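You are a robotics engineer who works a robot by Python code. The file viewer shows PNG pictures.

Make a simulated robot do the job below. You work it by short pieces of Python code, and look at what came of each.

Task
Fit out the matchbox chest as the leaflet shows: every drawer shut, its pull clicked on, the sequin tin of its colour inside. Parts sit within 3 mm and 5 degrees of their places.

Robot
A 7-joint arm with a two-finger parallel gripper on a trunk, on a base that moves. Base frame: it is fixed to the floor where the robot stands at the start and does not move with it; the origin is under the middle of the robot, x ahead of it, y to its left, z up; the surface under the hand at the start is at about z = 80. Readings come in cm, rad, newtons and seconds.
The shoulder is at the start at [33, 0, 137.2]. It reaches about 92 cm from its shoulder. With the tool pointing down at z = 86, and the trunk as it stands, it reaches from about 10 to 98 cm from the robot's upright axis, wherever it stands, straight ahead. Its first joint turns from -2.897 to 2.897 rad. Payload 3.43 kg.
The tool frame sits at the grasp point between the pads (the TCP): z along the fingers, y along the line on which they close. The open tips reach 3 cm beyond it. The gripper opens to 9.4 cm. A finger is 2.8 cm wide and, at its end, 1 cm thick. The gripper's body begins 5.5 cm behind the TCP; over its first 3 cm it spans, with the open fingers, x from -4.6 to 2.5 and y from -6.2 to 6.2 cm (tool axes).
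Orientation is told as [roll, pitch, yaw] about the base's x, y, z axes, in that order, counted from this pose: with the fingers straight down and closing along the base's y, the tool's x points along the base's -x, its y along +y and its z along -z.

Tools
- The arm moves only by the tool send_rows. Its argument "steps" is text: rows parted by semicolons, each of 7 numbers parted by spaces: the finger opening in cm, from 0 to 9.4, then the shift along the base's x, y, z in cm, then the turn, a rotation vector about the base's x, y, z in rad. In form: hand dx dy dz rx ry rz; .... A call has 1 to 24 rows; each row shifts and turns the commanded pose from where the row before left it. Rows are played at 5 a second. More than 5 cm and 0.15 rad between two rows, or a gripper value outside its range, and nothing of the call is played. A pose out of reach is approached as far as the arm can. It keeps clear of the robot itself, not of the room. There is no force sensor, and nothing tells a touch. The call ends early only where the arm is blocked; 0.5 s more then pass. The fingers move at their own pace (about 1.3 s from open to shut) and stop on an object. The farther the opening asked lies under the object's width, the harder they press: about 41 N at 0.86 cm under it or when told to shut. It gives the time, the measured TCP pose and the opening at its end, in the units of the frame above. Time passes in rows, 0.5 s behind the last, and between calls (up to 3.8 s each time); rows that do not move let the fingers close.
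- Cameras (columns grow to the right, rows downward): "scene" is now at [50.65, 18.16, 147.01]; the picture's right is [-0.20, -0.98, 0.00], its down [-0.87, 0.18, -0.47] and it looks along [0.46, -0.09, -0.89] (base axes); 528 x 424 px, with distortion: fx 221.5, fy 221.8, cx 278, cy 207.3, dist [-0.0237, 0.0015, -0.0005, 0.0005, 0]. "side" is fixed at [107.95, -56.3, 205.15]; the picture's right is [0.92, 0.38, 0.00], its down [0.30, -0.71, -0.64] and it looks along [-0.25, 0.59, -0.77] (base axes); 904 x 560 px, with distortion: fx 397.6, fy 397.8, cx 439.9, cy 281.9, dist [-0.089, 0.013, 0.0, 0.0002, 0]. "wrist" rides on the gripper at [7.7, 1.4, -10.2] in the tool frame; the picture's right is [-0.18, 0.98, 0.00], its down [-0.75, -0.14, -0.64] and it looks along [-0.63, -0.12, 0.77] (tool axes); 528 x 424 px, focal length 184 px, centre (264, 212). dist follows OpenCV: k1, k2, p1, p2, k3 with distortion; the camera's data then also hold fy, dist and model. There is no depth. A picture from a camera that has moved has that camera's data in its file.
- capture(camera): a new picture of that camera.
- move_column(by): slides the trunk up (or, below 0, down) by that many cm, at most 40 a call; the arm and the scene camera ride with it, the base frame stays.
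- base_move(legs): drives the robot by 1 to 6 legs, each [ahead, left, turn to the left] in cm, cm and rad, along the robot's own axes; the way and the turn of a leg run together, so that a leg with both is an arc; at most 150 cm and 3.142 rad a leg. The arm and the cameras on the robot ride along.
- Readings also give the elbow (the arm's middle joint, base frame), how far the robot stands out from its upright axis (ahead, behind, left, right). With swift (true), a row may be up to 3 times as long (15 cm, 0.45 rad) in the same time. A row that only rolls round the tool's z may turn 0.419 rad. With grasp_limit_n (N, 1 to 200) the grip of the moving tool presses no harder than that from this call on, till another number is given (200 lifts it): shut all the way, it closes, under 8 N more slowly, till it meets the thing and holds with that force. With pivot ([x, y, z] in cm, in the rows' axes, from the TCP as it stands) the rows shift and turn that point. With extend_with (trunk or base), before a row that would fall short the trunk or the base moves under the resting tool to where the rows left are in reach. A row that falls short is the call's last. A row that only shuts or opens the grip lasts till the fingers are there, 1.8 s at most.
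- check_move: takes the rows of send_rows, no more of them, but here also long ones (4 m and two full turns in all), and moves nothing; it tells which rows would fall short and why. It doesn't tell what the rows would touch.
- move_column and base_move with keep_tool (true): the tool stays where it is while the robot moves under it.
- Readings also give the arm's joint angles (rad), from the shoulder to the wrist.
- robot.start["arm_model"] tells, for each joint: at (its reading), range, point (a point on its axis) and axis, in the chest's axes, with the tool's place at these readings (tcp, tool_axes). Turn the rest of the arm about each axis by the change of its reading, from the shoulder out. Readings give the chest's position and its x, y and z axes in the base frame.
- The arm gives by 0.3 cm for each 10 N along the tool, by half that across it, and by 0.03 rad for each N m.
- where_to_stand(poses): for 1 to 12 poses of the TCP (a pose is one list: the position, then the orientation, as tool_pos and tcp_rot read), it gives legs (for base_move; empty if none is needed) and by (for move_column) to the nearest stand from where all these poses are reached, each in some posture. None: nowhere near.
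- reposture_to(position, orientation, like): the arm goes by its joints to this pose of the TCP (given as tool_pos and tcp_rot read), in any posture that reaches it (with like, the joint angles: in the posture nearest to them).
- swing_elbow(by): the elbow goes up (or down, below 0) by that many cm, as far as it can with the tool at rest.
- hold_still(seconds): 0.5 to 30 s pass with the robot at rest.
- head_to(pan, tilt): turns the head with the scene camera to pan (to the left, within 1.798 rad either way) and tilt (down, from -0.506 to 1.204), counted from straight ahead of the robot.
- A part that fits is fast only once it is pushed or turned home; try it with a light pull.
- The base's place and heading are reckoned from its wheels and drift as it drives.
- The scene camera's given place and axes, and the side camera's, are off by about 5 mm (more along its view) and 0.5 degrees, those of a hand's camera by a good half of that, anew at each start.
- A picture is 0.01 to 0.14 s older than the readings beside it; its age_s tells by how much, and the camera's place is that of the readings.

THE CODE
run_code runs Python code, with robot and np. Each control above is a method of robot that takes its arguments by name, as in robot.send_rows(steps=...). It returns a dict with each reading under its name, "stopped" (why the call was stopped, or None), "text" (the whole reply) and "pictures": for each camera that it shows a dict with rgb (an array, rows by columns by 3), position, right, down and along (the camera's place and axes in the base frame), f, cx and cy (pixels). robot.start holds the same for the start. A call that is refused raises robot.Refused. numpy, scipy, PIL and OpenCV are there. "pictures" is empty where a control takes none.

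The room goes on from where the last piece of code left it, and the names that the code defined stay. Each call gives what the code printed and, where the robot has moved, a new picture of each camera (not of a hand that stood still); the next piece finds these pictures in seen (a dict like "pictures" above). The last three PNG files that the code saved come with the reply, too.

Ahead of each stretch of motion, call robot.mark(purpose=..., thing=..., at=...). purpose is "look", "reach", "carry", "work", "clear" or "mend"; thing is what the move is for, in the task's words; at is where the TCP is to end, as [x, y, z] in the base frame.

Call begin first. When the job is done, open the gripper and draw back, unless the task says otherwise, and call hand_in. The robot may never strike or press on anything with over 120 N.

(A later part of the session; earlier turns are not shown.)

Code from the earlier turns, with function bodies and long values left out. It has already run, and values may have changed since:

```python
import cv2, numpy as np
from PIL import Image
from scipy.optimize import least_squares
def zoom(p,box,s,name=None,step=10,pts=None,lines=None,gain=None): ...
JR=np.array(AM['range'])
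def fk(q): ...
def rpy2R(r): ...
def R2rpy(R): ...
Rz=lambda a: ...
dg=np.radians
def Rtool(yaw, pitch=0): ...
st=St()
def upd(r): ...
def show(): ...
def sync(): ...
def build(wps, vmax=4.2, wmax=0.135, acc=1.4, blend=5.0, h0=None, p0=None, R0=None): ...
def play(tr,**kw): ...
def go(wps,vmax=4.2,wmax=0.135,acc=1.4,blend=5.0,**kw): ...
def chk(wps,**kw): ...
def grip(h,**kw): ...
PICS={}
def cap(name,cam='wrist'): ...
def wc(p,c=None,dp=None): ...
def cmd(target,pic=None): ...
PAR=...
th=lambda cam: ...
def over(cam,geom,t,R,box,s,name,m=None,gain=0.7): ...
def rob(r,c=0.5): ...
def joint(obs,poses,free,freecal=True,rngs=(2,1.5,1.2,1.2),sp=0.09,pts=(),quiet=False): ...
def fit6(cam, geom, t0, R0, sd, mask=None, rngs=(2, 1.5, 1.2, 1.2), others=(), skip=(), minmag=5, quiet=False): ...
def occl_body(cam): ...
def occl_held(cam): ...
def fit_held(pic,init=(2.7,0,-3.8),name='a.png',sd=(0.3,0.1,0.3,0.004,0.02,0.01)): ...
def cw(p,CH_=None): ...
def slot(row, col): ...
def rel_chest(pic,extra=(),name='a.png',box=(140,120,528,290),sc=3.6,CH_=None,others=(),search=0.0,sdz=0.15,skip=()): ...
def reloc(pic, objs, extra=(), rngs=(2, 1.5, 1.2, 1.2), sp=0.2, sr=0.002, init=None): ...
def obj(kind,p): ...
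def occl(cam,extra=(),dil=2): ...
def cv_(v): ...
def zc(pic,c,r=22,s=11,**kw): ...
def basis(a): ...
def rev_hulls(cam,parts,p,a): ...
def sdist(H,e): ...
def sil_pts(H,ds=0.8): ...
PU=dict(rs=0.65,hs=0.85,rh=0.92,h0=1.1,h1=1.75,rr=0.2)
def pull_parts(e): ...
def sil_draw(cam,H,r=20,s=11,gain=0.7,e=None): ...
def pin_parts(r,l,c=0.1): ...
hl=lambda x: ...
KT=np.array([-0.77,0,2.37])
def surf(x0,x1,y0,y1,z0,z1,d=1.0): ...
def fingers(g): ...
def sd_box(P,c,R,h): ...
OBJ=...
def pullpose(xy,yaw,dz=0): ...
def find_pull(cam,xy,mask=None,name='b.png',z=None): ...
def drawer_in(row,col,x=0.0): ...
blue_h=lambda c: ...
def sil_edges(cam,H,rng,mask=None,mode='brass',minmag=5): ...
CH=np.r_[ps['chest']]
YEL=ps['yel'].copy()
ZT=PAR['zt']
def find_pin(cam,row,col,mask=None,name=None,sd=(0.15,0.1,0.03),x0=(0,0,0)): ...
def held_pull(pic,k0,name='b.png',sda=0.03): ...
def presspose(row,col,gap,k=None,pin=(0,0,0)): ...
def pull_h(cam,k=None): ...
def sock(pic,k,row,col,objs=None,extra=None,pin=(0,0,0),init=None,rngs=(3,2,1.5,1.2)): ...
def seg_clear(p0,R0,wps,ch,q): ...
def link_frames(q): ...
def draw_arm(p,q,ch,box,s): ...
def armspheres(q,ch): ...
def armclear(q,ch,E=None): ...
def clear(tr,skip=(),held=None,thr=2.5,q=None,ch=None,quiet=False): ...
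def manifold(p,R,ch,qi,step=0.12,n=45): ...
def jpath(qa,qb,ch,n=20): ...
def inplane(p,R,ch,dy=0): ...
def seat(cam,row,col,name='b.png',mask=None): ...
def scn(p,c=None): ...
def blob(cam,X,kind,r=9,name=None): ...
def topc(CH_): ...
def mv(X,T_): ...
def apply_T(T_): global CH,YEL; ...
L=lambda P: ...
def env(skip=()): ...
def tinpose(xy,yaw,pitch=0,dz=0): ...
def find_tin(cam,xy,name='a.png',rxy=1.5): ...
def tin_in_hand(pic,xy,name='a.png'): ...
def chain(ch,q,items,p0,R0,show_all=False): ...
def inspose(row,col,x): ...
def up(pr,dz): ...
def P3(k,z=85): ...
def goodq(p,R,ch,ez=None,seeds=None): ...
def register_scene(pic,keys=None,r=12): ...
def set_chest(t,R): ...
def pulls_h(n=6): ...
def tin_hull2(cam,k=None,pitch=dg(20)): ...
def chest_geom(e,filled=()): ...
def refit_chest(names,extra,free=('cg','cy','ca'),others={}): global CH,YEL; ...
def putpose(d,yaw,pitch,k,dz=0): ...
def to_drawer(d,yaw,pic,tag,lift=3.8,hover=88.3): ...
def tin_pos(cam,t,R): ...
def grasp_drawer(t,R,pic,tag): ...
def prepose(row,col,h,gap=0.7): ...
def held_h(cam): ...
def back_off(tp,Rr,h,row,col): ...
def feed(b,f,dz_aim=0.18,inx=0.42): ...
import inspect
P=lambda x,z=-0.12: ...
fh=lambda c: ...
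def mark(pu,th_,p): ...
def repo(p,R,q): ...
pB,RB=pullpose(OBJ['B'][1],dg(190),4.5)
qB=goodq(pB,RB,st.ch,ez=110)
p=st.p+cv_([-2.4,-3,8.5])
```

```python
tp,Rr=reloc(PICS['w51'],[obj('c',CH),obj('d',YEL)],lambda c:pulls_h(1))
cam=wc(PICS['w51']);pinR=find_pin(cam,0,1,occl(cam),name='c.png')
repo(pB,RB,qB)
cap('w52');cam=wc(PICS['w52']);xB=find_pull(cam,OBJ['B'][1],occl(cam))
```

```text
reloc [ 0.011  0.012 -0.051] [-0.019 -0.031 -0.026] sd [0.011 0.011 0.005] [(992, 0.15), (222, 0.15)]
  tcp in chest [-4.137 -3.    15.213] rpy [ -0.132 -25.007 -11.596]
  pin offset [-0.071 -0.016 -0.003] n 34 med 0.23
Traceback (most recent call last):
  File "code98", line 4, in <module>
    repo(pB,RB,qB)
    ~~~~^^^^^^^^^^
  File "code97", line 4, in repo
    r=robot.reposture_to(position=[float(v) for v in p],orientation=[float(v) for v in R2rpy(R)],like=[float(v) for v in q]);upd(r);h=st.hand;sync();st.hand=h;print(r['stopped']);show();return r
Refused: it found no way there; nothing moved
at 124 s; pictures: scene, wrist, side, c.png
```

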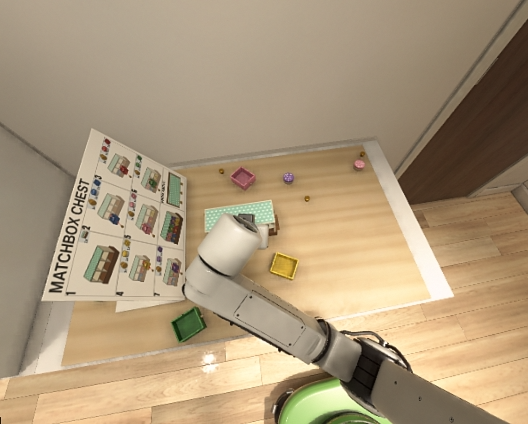

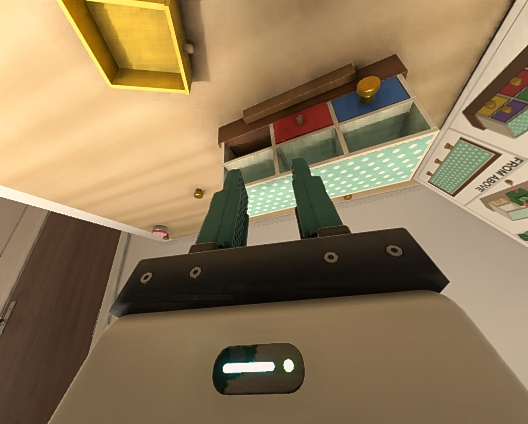

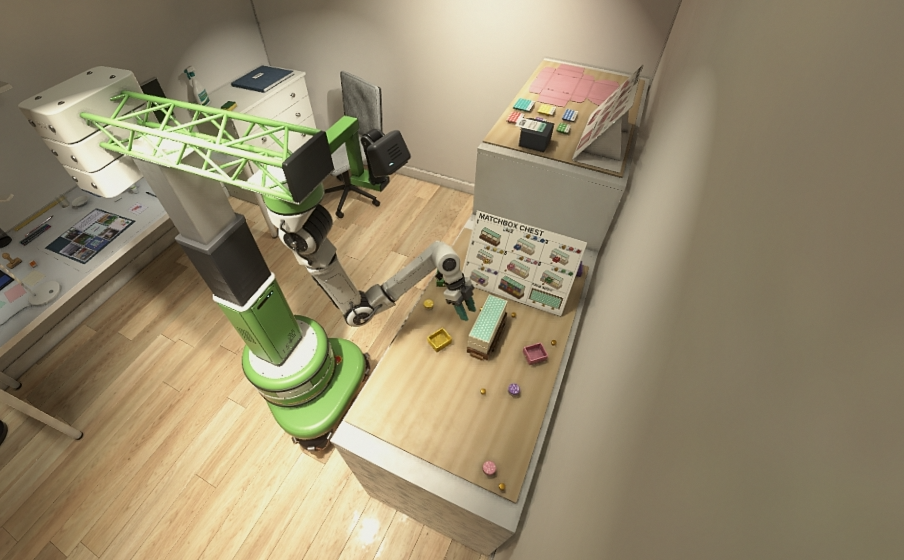

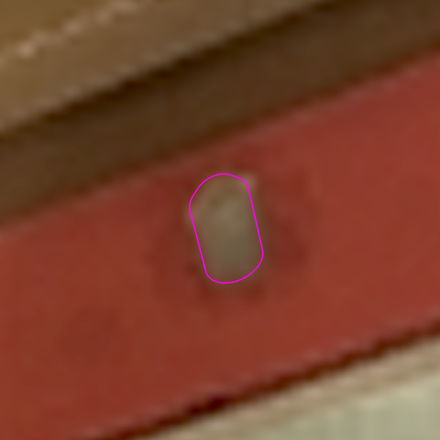

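```python
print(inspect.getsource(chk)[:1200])
def Rroll(az,tilt,roll): return Rtool(dg(az),dg(tilt))@Rz(-dg(roll))   # roll>0 turns the hand to the left (as yaw)
print(np.abs(Rroll(10,45,180)-RB).max(), np.abs(Rroll(0,0,30)-Rtool(dg(30))).max())
w=[([89,9,96],Rroll(-5,35,65),3.5),([94,1.5,93.5],Rroll(5,43,135),3.5),(pB,RB,3.5)]
chk(w);clear(build(w))
```

```text
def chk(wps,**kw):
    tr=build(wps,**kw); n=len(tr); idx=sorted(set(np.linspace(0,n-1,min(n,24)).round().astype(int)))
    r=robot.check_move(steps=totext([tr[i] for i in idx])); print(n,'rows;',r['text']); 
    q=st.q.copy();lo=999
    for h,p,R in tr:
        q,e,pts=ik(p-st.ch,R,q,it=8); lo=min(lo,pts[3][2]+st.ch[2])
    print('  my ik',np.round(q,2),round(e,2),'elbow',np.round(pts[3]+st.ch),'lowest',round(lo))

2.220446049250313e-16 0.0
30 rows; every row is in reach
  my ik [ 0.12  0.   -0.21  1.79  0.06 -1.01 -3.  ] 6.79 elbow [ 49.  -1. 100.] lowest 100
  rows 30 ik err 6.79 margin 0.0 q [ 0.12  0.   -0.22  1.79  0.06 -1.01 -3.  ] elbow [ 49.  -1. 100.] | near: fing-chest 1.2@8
at 124 s; pictures: scene, wrist, side
```

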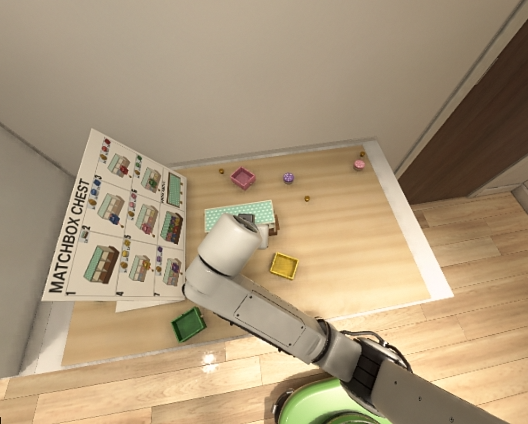

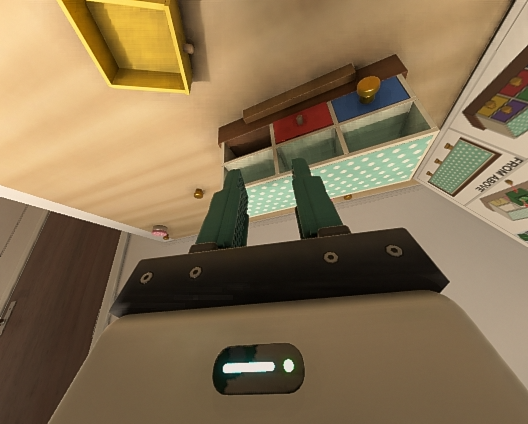

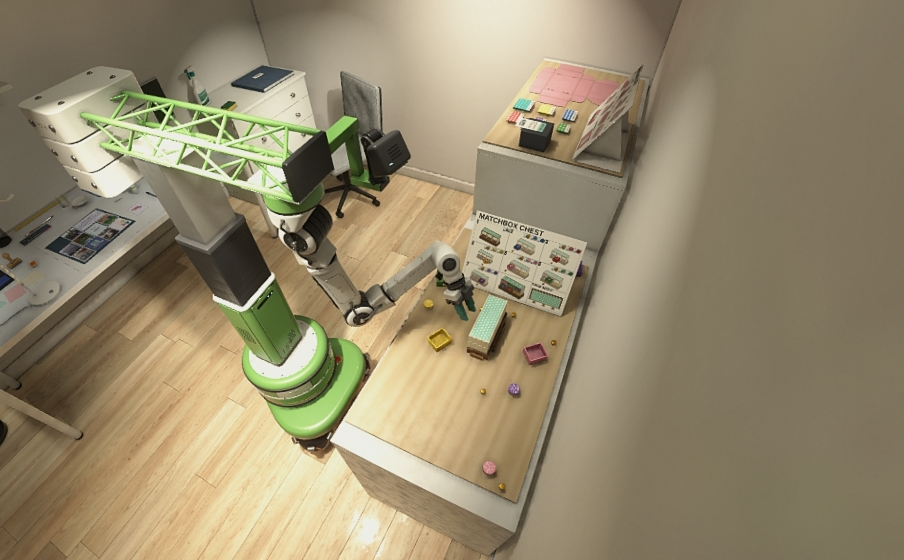

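```python
print(np.abs(rpy2R(R2rpy(RB))-RB).max(),R2rpy(RB))
for yw in(165,175):
    pB,RB=pullpose(OBJ['B'][1],dg(yw),5.5)
    for ez in(104,110):
        qB=goodq(pB,RB,st.ch,ez=ez);print(yw,qB,fk(qB)[2][3]+st.ch);jpath(st.q,qB,st.ch)
    w=[([88,9,97],Rroll(-12,35,65),3.5),([94,1.0,94],Rroll(yw-180,43,135),3.5),(pB,RB,3.5)]
    chk(w);clear(build(w))
M=manifold(pB,RB,st.ch,qB,step=0.25,n=20)
for q in M[::2]: print(np.round(q,2),np.round(fk(q)[2][3]+st.ch))
```

```text
4.440892098500626e-16 [ 0.     0.785 -2.967]
165 [ 1.185  0.525 -1.942  1.738 -0.238 -1.186 -1.93 ] [ 55.346 -15.724 104.299]
  joint path near: [(('fing', 'chest'), np.float64(2.0)), (('body', 'chest'), np.float64(2.8)), (('fing', 'B'), np.float64(4.5)), (('fing', 'table'), np.float64(5.8)), (('fing', 'ptin'), np.float64(7.0))]
[[84.0, 20.0, 96.0], [88.0, 19.0, 97.0], [92.0, 18.0, 98.0], [95.0, 15.0, 98.0], [98.0, 11.0, 97.0], [99.0, 7.0, 95.0], [98.0, 1.0, 91.0]]
165 [ 1.071  0.776 -2.093  1.759 -0.136 -1.214 -1.627] [ 60.222 -21.004 109.31 ]
  joint path near: [(('body', 'chest'), np.float64(2.4)), (('fing', 'chest'), np.float64(3.2)), (('fing', 'B'), np.float64(4.5)), (('fing', 'table'), np.float64(5.8)), (('fing', 'ptin'), np.float64(7.0))]
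[[84.0, 20.0, 96.0], [89.0, 21.0, 99.0], [93.0, 21.0, 101.0], [96.0, 19.0, 101.0], [99.0, 15.0, 100.0], [99.0, 10.0, 96.0], [98.0, 2.0, 91.0]]
27 rows; every row is in reach
  my ik [ 0.19  0.03 -0.46  1.7  -0.41 -1.06 -2.52] 0.0 elbow [ 50.  -0. 100.] lowest 100
  rows 27 ik err 0.0 margin 0.18 q [ 0.19  0.03 -0.46  1.7  -0.41 -1.06 -2.52] elbow [ 50.  -0. 100.] | near: fing-chest 2.1@8
175 [ 1.286  0.531 -1.982  1.774 -0.159 -1.053 -2.131] [ 53.761 -16.746 104.341]
  joint path near: [(('fing', 'chest'), np.float64(2.6)), (('body', 'chest'), np.float64(3.8)), (('fing', 'B'), np.float64(4.6)), (('fing', 'table'), np.float64(5.8)), (('fing', 'ptin'), np.float64(7.4))]
[[84.0, 20.0, 96.0], [89.0, 19.0, 98.0], [93.0, 18.0, 99.0], [96.0, 15.0, 99.0], [98.0, 11.0, 97.0], [99.0, 6.0, 95.0], [98.0, 1.0, 91.0]]
175 [ 1.16   0.779 -2.116  1.783 -0.118 -1.055 -1.806] [ 58.341 -22.272 109.325]
  joint path near: [(('fing', 'chest'), np.float64(3.2)), (('body', 'chest'), np.float64(3.3)), (('fing', 'B'), np.float64(4.6)), (('fing', 'table'), np.float64(5.8)), (('fing', 'ptin'), np.float64(7.4))]
[[84.0, 20.0, 96.0], [89.0, 21.0, 99.0], [94.0, 21.0, 101.0], [97.0, 19.0, 102.0], [100.0, 15.0, 100.0], [100.0, 9.0, 97.0], [98.0, 2.0, 92.0]]
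28 rows; every row is in reach
  my ik [ 0.18  0.01 -0.38  1.76 -0.24 -1.01 -2.8 ] 0.0 elbow [ 49.  -0. 100.] lowest 100
  rows 28 ik err 0.0 margin 0.18 q [ 0.18  0.01 -0.38  1.76 -0.24 -1.01 -2.8 ] elbow [ 49.  -0. 100.] | near: fing-chest 2.1@8
[-0.95  0.01  0.75  1.76 -0.24 -1.01 -2.81] [ 49.   0. 100.]
[-0.6   0.01  0.4   1.76 -0.24 -1.01 -2.81] [ 49.  -0. 100.]
[-0.25  0.01  0.04  1.76 -0.24 -1.01 -2.8 ] [ 49.  -0. 100.]
[ 0.11  0.01 -0.31  1.76 -0.24 -1.01 -2.8 ] [ 49.  -0. 100.]
[ 0.46  0.01 -0.67  1.76 -0.24 -1.01 -2.8 ] [ 49.  -0. 100.]
[ 0.81  0.01 -1.02  1.76 -0.24 -1.01 -2.8 ] [ 49.  -0. 100.]
[ 1.16  0.01 -1.38  1.76 -0.24 -1.01 -2.79] [ 49.  -1. 100.]
[ 1.42  0.05 -1.67  1.76 -0.23 -1.02 -2.74] [ 49.  -2. 100.]
[ 1.42  0.22 -1.82  1.76 -0.21 -1.03 -2.53] [ 50.  -7. 101.]
[ 1.3   0.5  -1.97  1.77 -0.16 -1.05 -2.17] [ 53. -16. 104.]
[ 1.16  0.78 -2.12  1.78 -0.12 -1.05 -1.81] [ 58. -22. 109.]
[ 1.01  1.04 -2.27  1.79 -0.08 -1.04 -1.45] [ 64. -25. 116.]
[ 0.83  1.26 -2.45  1.8  -0.05 -1.02 -1.09] [ 71. -25. 123.]
at 124 s; pictures: scene, wrist, side
```

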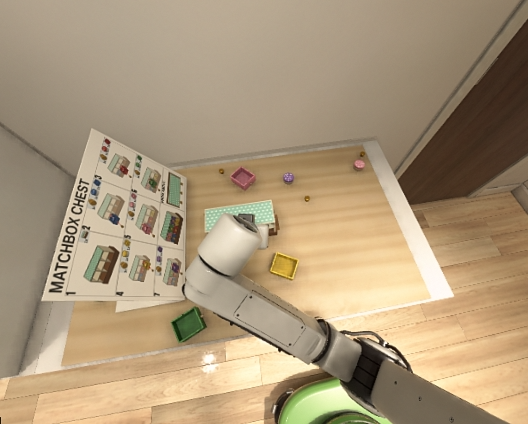

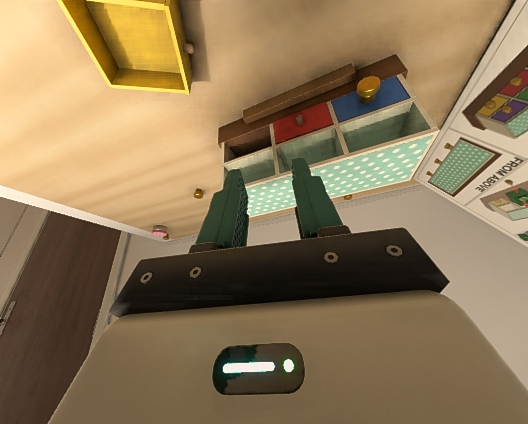

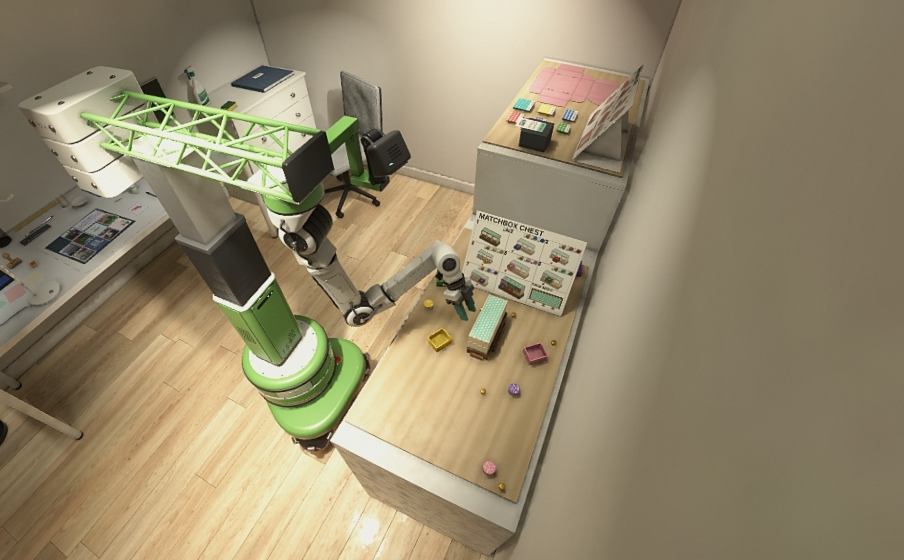

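```python
pB,RB=pullpose(OBJ['B'][1],dg(178),7.5);qB=goodq(pB,RB,st.ch,ez=108);print(qB);jpath(st.q,qB,st.ch)
mark('reach','pull for the red drawer',pB)
repo(pB,RB,qB)
cap('w52');cam=wc(PICS['w52']);xB=find_pull(cam,OBJ['B'][1],occl(cam))
```

```text
[ 1.219  0.735 -2.066  1.846 -0.078 -1.059 -1.973]
  joint path near: [(('fing', 'chest'), np.float64(3.2)), (('body', 'chest'), np.float64(5.0)), (('fing', 'B'), np.float64(6.5)), (('fing', 'table'), np.float64(7.8)), (('fing', 'ptin'), np.float64(9.0))]
[[84.0, 20.0, 96.0], [89.0, 21.0, 99.0], [94.0, 20.0, 101.0], [97.0, 17.0, 102.0], [100.0, 14.0, 101.0], [100.0, 8.0, 98.0], [98.0, 1.0, 93.0]]
None
t 128.3 stop None tcp [97.21 -1.04 91.78] rpy [0.002, 0.784, 3.107] gap 3.45 err [0. 0. 0.] [0. 0. 0.] 
  q [ 1.187  0.763 -2.082  1.845 -0.073 -1.058 -1.936] elbow [57.66, -22.67, 108.83] chest [ 45.58  -0.93 137.13] base [12.58, -0.52, -0.02]
  pull at [98.562 -1.104 -0.02 ] n 59 med 0.25
at 128 s; pictures: scene, wrist, side, b.png
```

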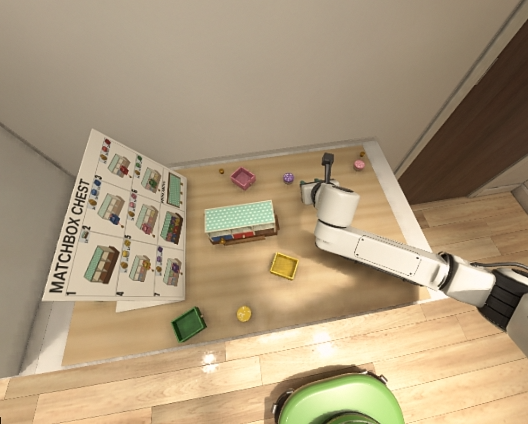

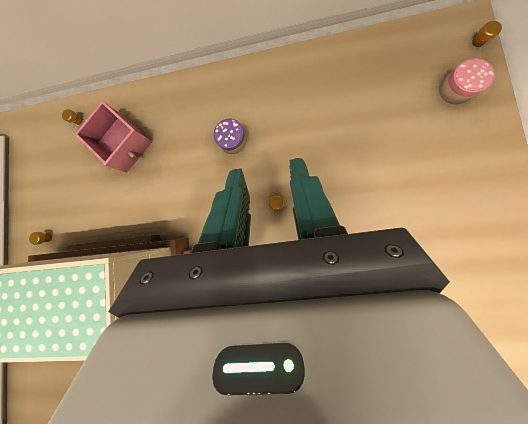

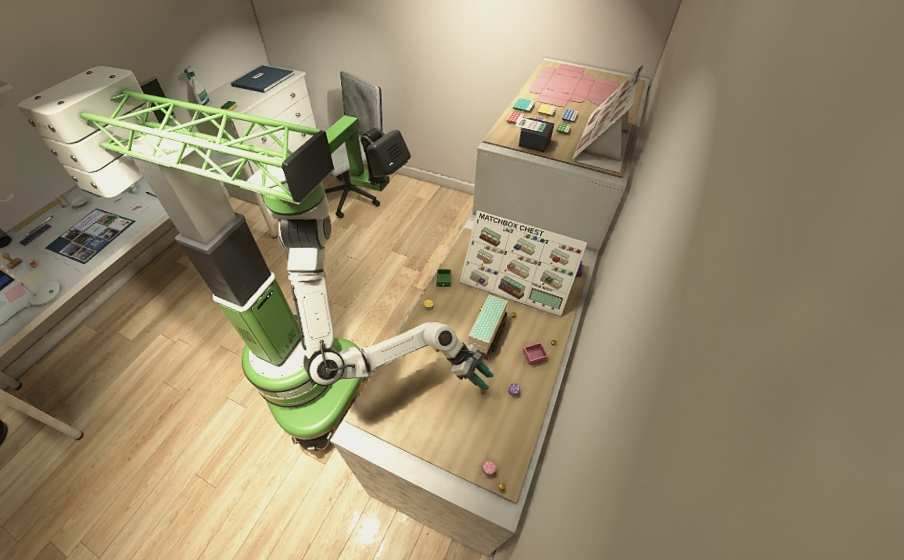

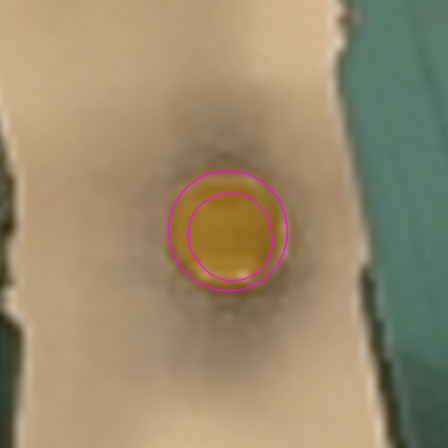

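```python
pg,Rg=pullpose(xB,dg(178),0.05);tg=cmd(pg,PICS['w52']);mark('reach','pull for the red drawer',tg)
go([(tg,Rg,3.0)],vmax=2.2,acc=0.9)
cap('w53');cam=wc(PICS['w53']);xB2=find_pull(cam,xB,occl(cam,dil=1))
k0=cam['tR'].T@(np.r_[xB2,ZT+1.245]-cam['tp']);print('head in tool',k0,KT,'tp',cam['tp'])
```

```text
t 130.0 stop None tcp [97.45 -1.01 83.99] rpy [-0.009, 0.783, 3.098] gap 3.05 err [ 0.038  0.073 -0.261] [ 0.006  0.002 -0.002] 
  q [ 1.175  0.668 -2.108  1.604 -0.187 -0.871 -1.873] elbow [56.29, -19.52, 107.02] chest [ 45.57  -0.93 137.08] base [12.58, -0.52, -0.02]
  pull at [97.718 -0.792 -0.002] n 13 med 0.53
head in tool [-1.292 -0.226  1.72 ] [-0.77  0.    2.37] tp [97.412 -1.02  84.014]
at 130 s; pictures: scene, wrist, side, b.png
```

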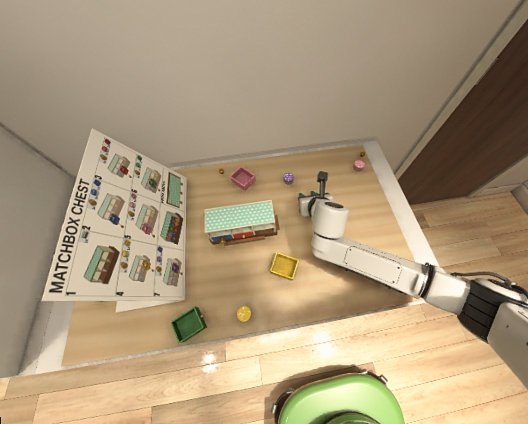

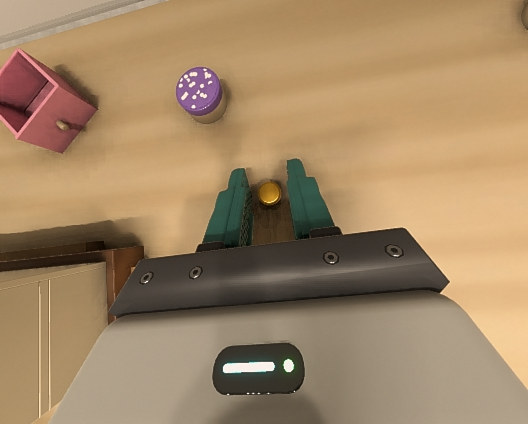

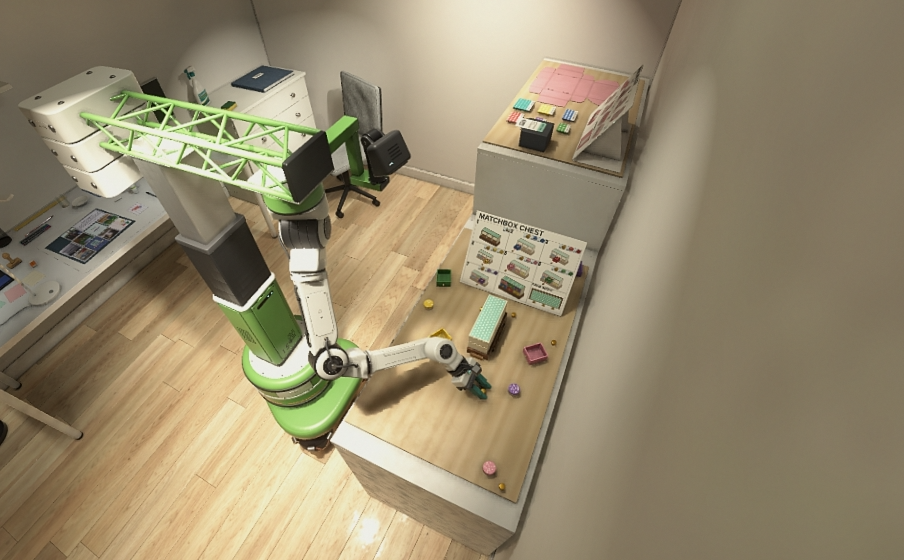

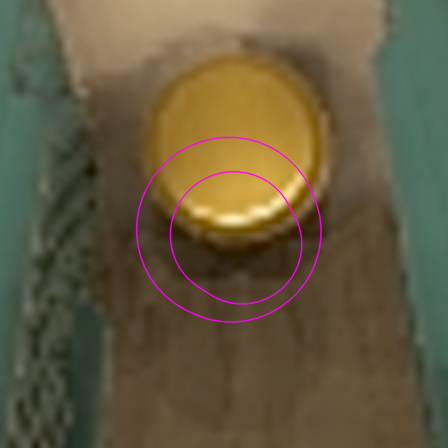

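```python
def fit_pull(cam,xy,mask=None,name='b.png',sdz=0.1):
    hl=lambda v:rev_hulls(cam,pull_parts(PU),np.r_[v[:2],ZT+v[2]],[0,0,1]);x=np.r_[xy[:2],0]
    for rng in(3,2,1.2):
        E=sil_edges(cam,hl(x),rng,mask);s=least_squares(lambda v:np.r_[rob(sdist(hl(v),E),0.5)/0.5,v[2]/sdz],x,diff_step=None);x=s.x
    print('  pull at',x,'n',len(E),'med',round(np.median(np.abs(sdist(hl(x),E))),2))
    if name: Image.fromarray(sil_draw(cam,hl(x),28,8)).save(name)
    k0=cam['tR'].T@(np.r_[x[:2],ZT+x[2]+1.245]-cam['tp']);print('  head in tool',k0);return k0
k0=fit_pull(cam,xB,occl(cam,dil=1),sdz=0.05)
```

```text
pull at [98.496 -0.999 -0.079] n 75 med 0.24
  head in tool [-0.789 -0.048  2.329]
at 130 s; pictures: b.png
```

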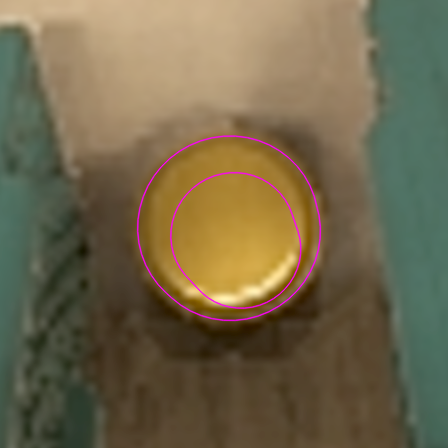

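```python
grip(0,grasp_limit_n=40);OBJ.pop('B')
cap('w54');K2=held_pull(PICS['w54'],k0)
pp,Rp=presspose(0,1,2.3,K2,pinR);print(pp)
w=[(st.p+[-0.3,0,4.5],st.R,0,2.5),([89,4.5,92],Rroll(-2,45,115),0),([82.5,15,91.5],Rroll(-3,45,35),0,4),(pp+[-1.2,0,2.0],Rp,0,1.5),(pp,Rp,0)]
chk(w);clear(build(w),thr=4)
```

```text
t 131.0 stop None tcp [97.45 -1.02 83.94] rpy [-0.008, 0.79, 3.1] gap 1.58 err [ 0.038  0.063 -0.311] [ 0.005 -0.005 -0.001] 
  q [ 1.18   0.663 -2.11   1.599 -0.204 -0.864 -1.869] elbow [56.08, -19.27, 106.89] chest [ 45.58  -0.94 137.09] base [12.58, -0.52, -0.02]
  head in tool [-0.776 -0.044  2.34 ] d [ 0.018  0.004 -0.001] n 51 med 0.2
[83.072 22.134 86.241]
28 rows; every row is in reach
  my ik [ 1.48  0.15 -2.53  1.7  -0.65 -1.26  1.23] 0.0 elbow [ 48.  -3. 100.] lowest 100
  rows 28 ik err 0.0 margin 0.03 q [ 1.48  0.15 -2.53  1.7  -0.65 -1.26  1.23] elbow [ 48.  -3. 100.] | near: fing-chest 0.2@17, fing-table 1.4@0, cam-ytin 1.8@27, fing-plinth 2.3@27, body-chest 3.7@5
at 131 s; pictures: scene, wrist, side, b.png
```

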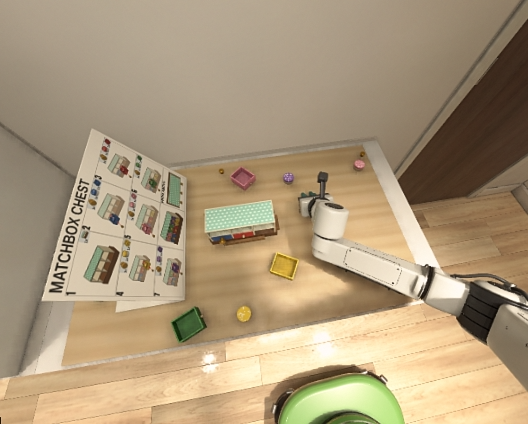

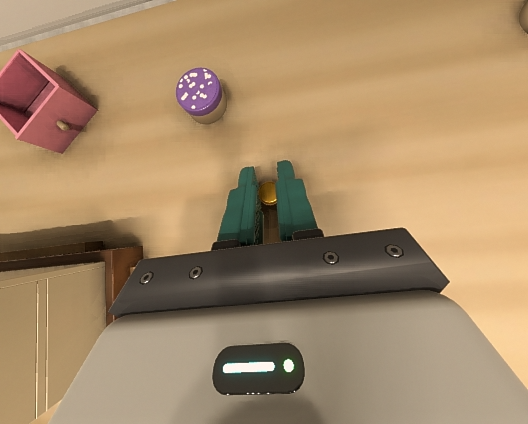

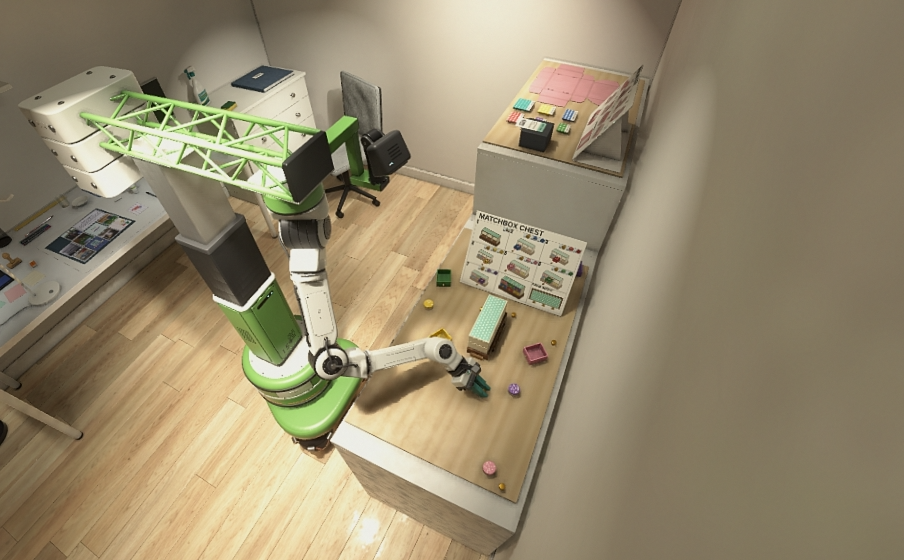

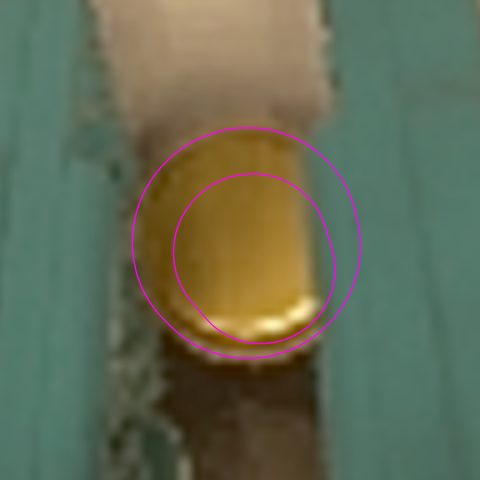

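```python
w=[(st.p+[-0.5,0,4.5],st.R,0,2.5),([86,3.5,91.5],Rroll(-2,45,110),0),([80,15,91],Rroll(-3,45,35),0,4),(pp+[-1.5,0,2.0],Rp,0,1.5),(pp,Rp,0)]
tr=build(w);clear(tr,thr=4)
mark('carry','pull for the red drawer',pp)
play(tr)
cap('w55');K2b=held_pull(PICS['w55'],K2)
s=sock(PICS['w55'],K2,0,1,objs=[obj('c',CH),obj('d',YEL)],extra=lambda c:pulls_h(1),pin=pinR)
cam=wc(PICS['w55']);over(cam,chest_geom(PAR),np.r_[CH[:2],ZT],Rz(CH[2]),(130,90,430,270),3.5,'a.png',occl(cam))
```

```text
rows 28 ik err 0.0 margin 0.0 q [ 1.52  0.14 -2.56  1.7  -0.65 -1.25  1.23] elbow [ 48.  -3. 100.] | near: fing-table 1.4@0, cam-ytin 1.8@27, fing-plinth 2.3@27, fing-chest 2.5@16, fing-yel 3.5@19
t 137.5 stop None tcp [83.1  22.11 86.02] rpy [-0.007, -0.788, -0.053] gap 1.58 err [ 0.028 -0.024 -0.221] [-0.005 -0.002  0.001] 
  q [ 1.047  0.255 -2.251  1.705 -0.569 -1.332  1.36 ] elbow [51.57, -5.78, 100.68] chest [ 45.57  -0.93 137.06] base [12.58, -0.52, -0.02]
  head in tool [-0.745 -0.022  2.36 ] d [ 0.035  0.023 -0.008] n 49 med 0.35
  reloc [-0.201  0.006 -0.076] [-0.053 -0.074 -0.114] sd [0.006 0.011 0.006] [(467, 0.25), (199, 0.17)]
  tcp in chest [-5.854  0.028  5.222] rpy [ -0.473 -45.103   0.381]
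  socket from pin foot [-2.403 -0.003 -0.373] axis deg [0.047 0.104]
at 138 s; pictures: scene, wrist, side, b.png, a.png
```

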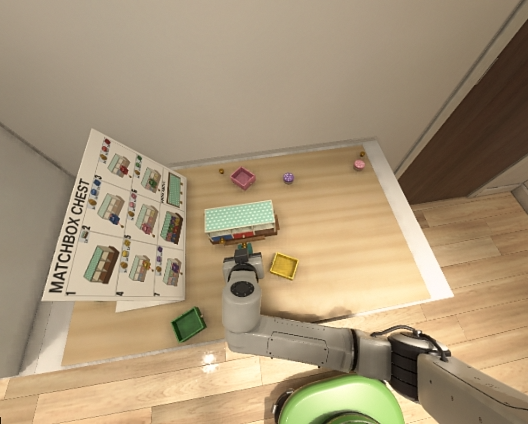

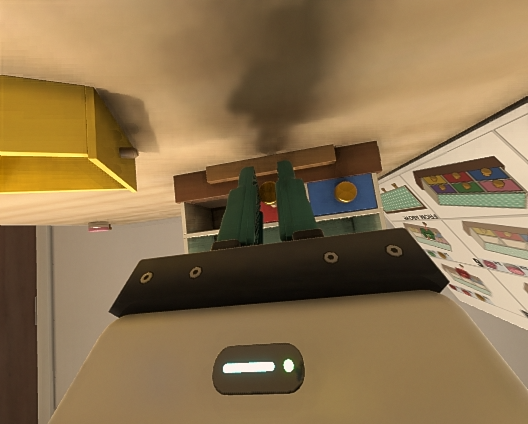

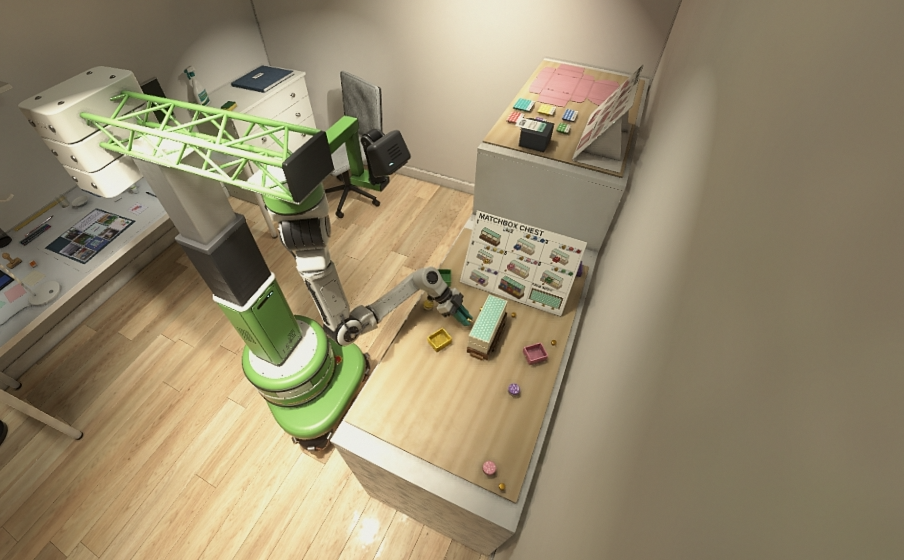

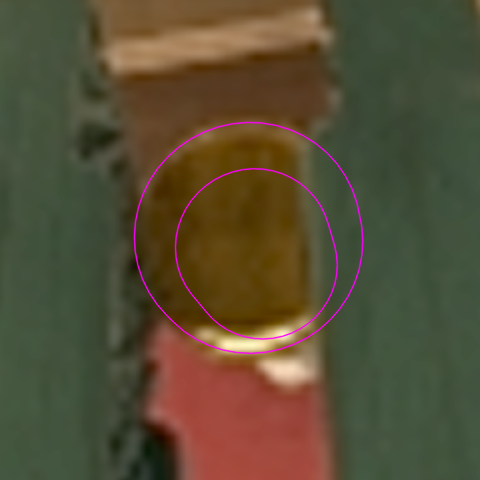

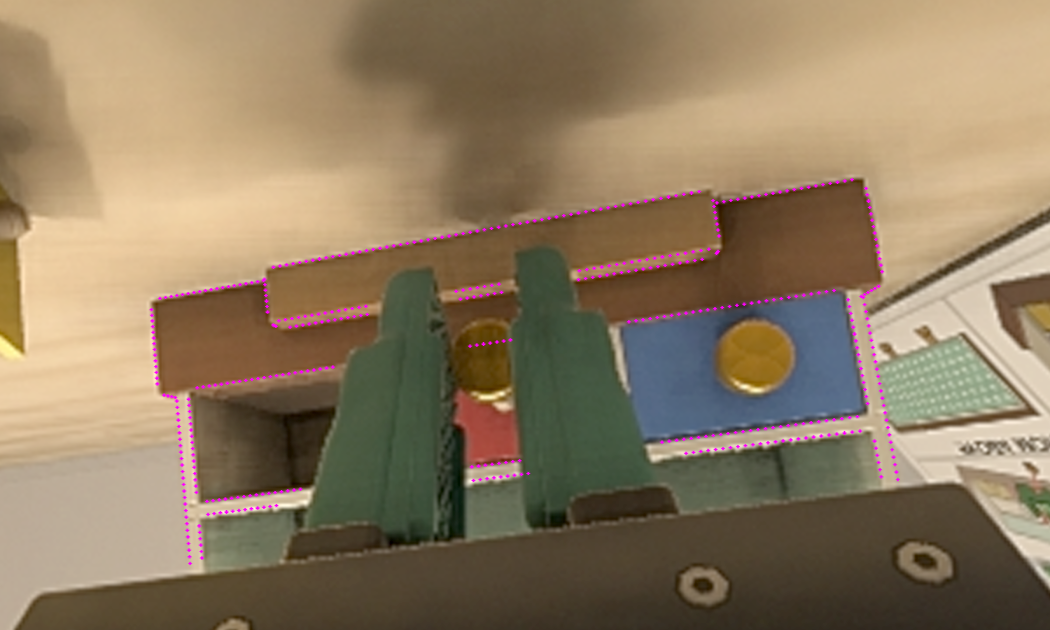

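```python
K2=(K2+K2b)/2
p0=st.p.copy();d=cv_([1.3,-0.008,0.39]);Rn_=Rz(dg(-0.1))@st.R
mark('work','pull for the red drawer',p0+d+cv_([1.1,0,0]))
play([(0,p0+d*f,st.R) for f in(0.3,0.7,1.0)])
cap('w56');s=sock(PICS['w56'],K2,0,1,objs=[obj('c',CH),obj('d',YEL)],extra=lambda c:pulls_h(1),pin=pinR,init=PICS['w55']['dp'])
zoom(PICS['w56'],(235,160,305,230),10,'a.png',gain=0.7);
```

```text
t 138.5 stop None tcp [84.12 22.04 86.43] rpy [-0.008, -0.786, -0.051] gap 1.58 err [-0.25  -0.01  -0.201] [-0.006 -0.     0.002] 
  q [ 1.031  0.23  -2.189  1.696 -0.567 -1.311  1.309] elbow [51.46, -5.1, 100.16] chest [ 45.57  -0.93 137.06] base [12.58, -0.52, -0.02]
  reloc [-0.047 -0.04  -0.259] [-0.049  0.024 -0.076] sd [0.005 0.01  0.005] [(502, 0.23), (171, 0.13)]
  tcp in chest [-4.635 -0.013  5.563] rpy [ -0.436 -45.13    0.559]
  socket from pin foot [-1.187 -0.021 -0.048] axis deg [0.251 0.131]
at 139 s; pictures: scene, wrist, side, a.png
```

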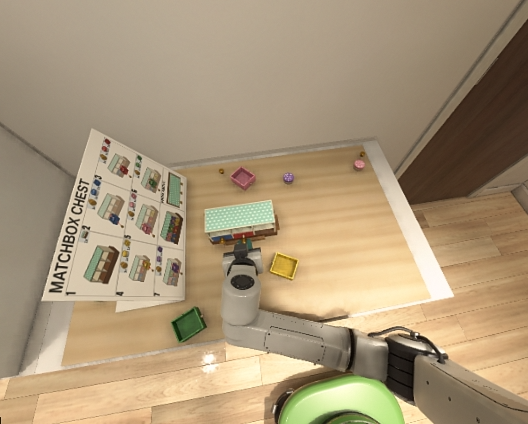

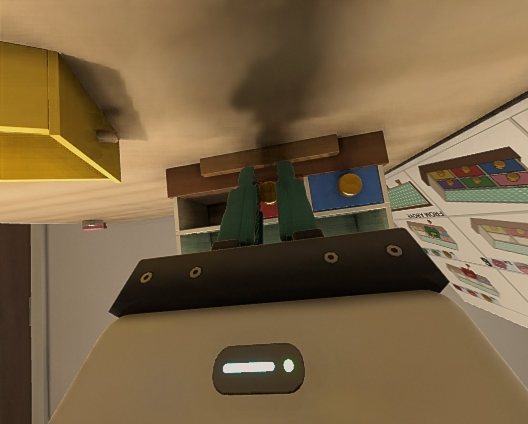

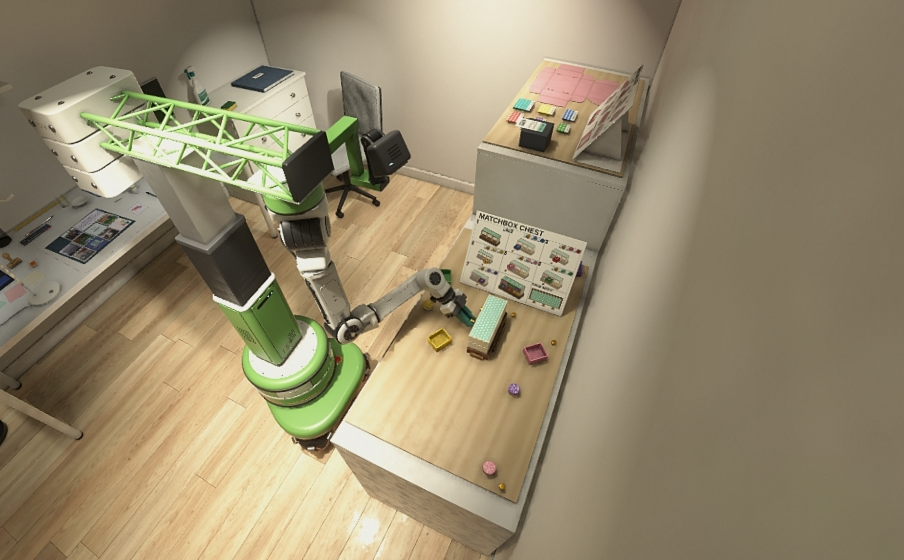

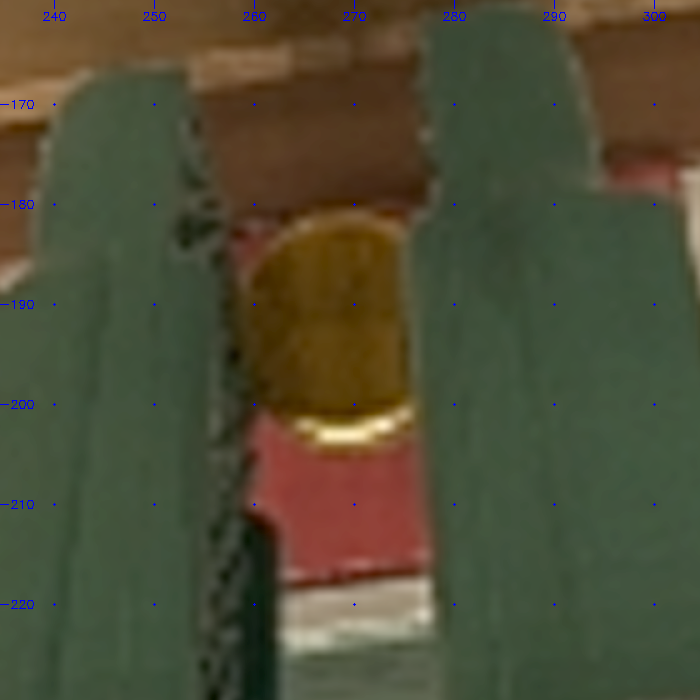

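```python
p0=st.p.copy()
play([(0,p0+cv_([x,0.02,0.05]),st.R) for x in(0.2,0.5,0.8,1.05,1.19)])
cap('w57');s=sock(PICS['w57'],K2,0,1,objs=[obj('c',CH),obj('d',YEL)],extra=lambda c:pulls_h(1),pin=pinR,init=PICS['w56']['dp'])
held_pull(PICS['w57'],K2);
```

```text
t 139.8 stop None tcp [85.54 22.09 86.53] rpy [-0.006, -0.786, -0.052] gap 1.58 err [-0.019  0.09  -0.151] [-0.004 -0.     0.002] 
  q [ 1.011  0.195 -2.112  1.674 -0.572 -1.279  1.26 ] elbow [51.07, -3.64, 100.68] chest [ 45.56  -0.92 137.06] base [12.58, -0.52, -0.02]
  reloc [-0.158 -0.067 -0.171] [-0.148 -0.032 -0.051] sd [0.005 0.01  0.004] [(539, 0.25), (146, 0.11)]
  tcp in chest [-3.446  0.016  5.634] rpy [ -0.404 -45.055   0.374]
  socket from pin foot [-0.    -0.001  0.018] axis deg [0.088 0.056]
  head in tool [-0.737 -0.058  2.345] d [ 0.014 -0.025 -0.02 ] n 57 med 0.25
at 140 s; pictures: scene, wrist, side, b.png
```

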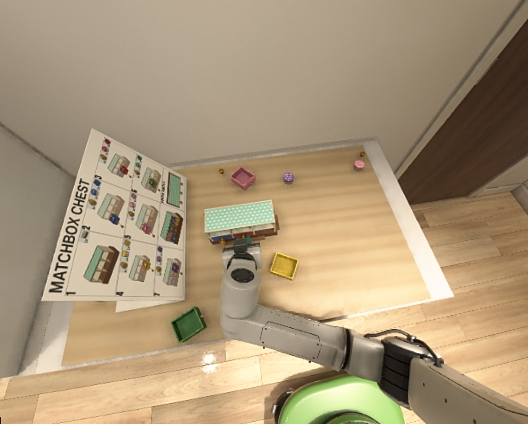

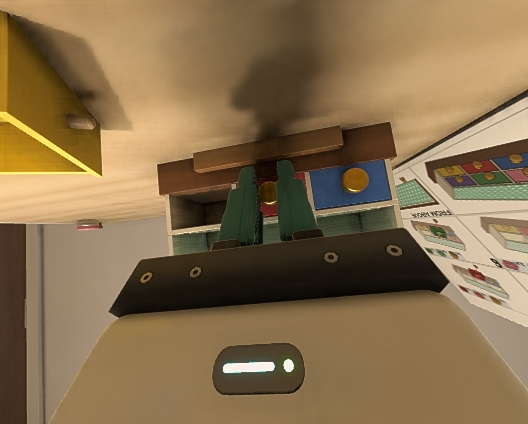

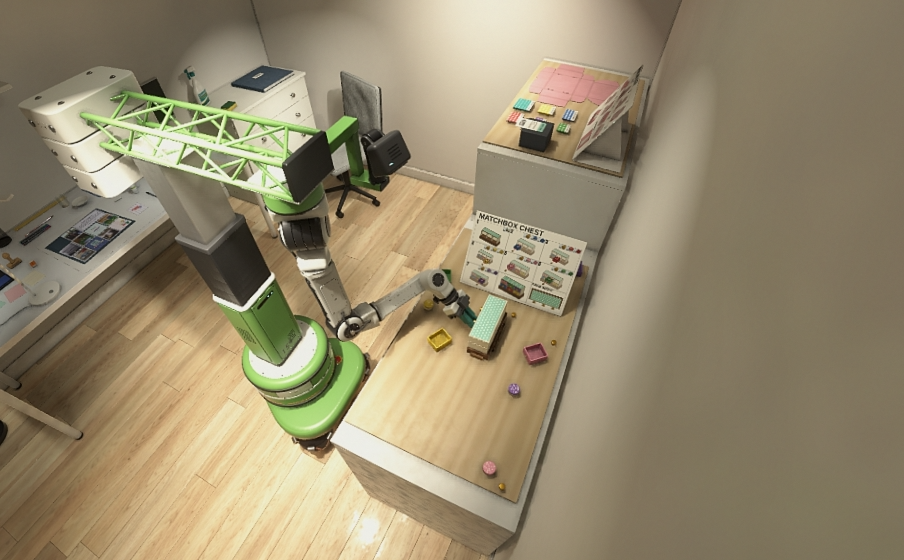

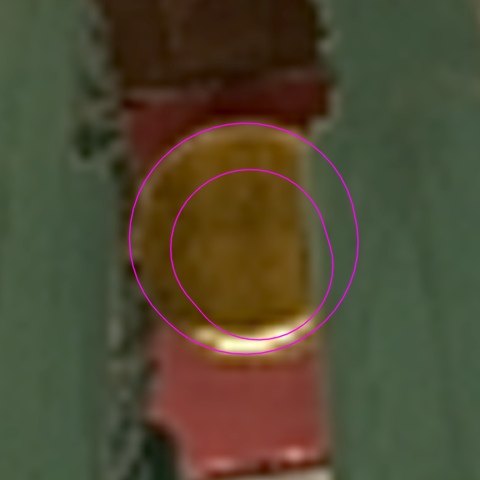

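```python
p0=st.p.copy();R=st.R.copy();P=lambda x:p0+cv_([x,0,0])
mark('work','pull for the red drawer',P(0.55))
play([(0,P(x),R) for x in(0.2,0.4,0.55,0.55)])
cap('w58');s=sock(PICS['w58'],K2,0,1,objs=[obj('c',CH),obj('d',YEL)],extra=lambda c:pulls_h(1),pin=pinR,init=PICS['w57']['dp'])
play([(0,P(x),R) for x in(0.25,-0.1,-0.45,-0.7)])
cap('w59');s=sock(PICS['w59'],K2,0,1,objs=[obj('c',CH),obj('d',YEL)],extra=lambda c:pulls_h(1),pin=pinR,init=PICS['w57']['dp'])
Image.fromarray(np.hstack([zoom(PICS[n],(215,140,335,245),5,gain=0.7) for n in('w58','w59')])).save('a.png')
```

```text
t 140.9 stop None tcp [85.77 21.96 86.61] rpy [-0.002, -0.778, -0.058] gap 1.58 err [-0.338 -0.008 -0.071] [-0.001  0.007 -0.001] 
  q [ 1.007  0.187 -2.094  1.672 -0.567 -1.278  1.246] elbow [51.25, -3.65, 100.56] chest [ 45.6   -0.97 137.12] base [12.56, -0.53, -0.02]
  reloc [-0.171  0.047 -0.242] [-0.323  0.008 -0.14 ] sd [0.008 0.011 0.005] [(529, 0.39), (128, 0.16)]
  tcp in chest [-3.279  0.09   5.681] rpy [ -0.453 -44.572   0.157]
  socket from pin foot [0.157 0.057 0.037] axis deg [-0.164 -0.427]
t 141.9 stop None tcp [84.8  22.09 86.6 ] rpy [0.003, -0.783, -0.06] gap 1.58 err [-0.06   0.049 -0.081] [0.002 0.002 0.001] 
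  q [ 1.021  0.22  -2.157  1.688 -0.565 -1.299  1.297] elbow [51.47, -4.64, 100.36] chest [ 45.63  -0.99 137.17] base [12.58, -0.52, -0.02]
  reloc [-0.068 -0.018 -0.218] [-0.048  0.036 -0.096] sd [0.006 0.011 0.005] [(515, 0.3), (158, 0.13)]
  tcp in chest [-4.08   0.018  5.633] rpy [  0.103 -44.933  -0.151]
  socket from pin foot [-0.637 -0.002  0.01 ] axis deg [-0.079 -0.067]
at 142 s; pictures: scene, wrist, side, a.png
```

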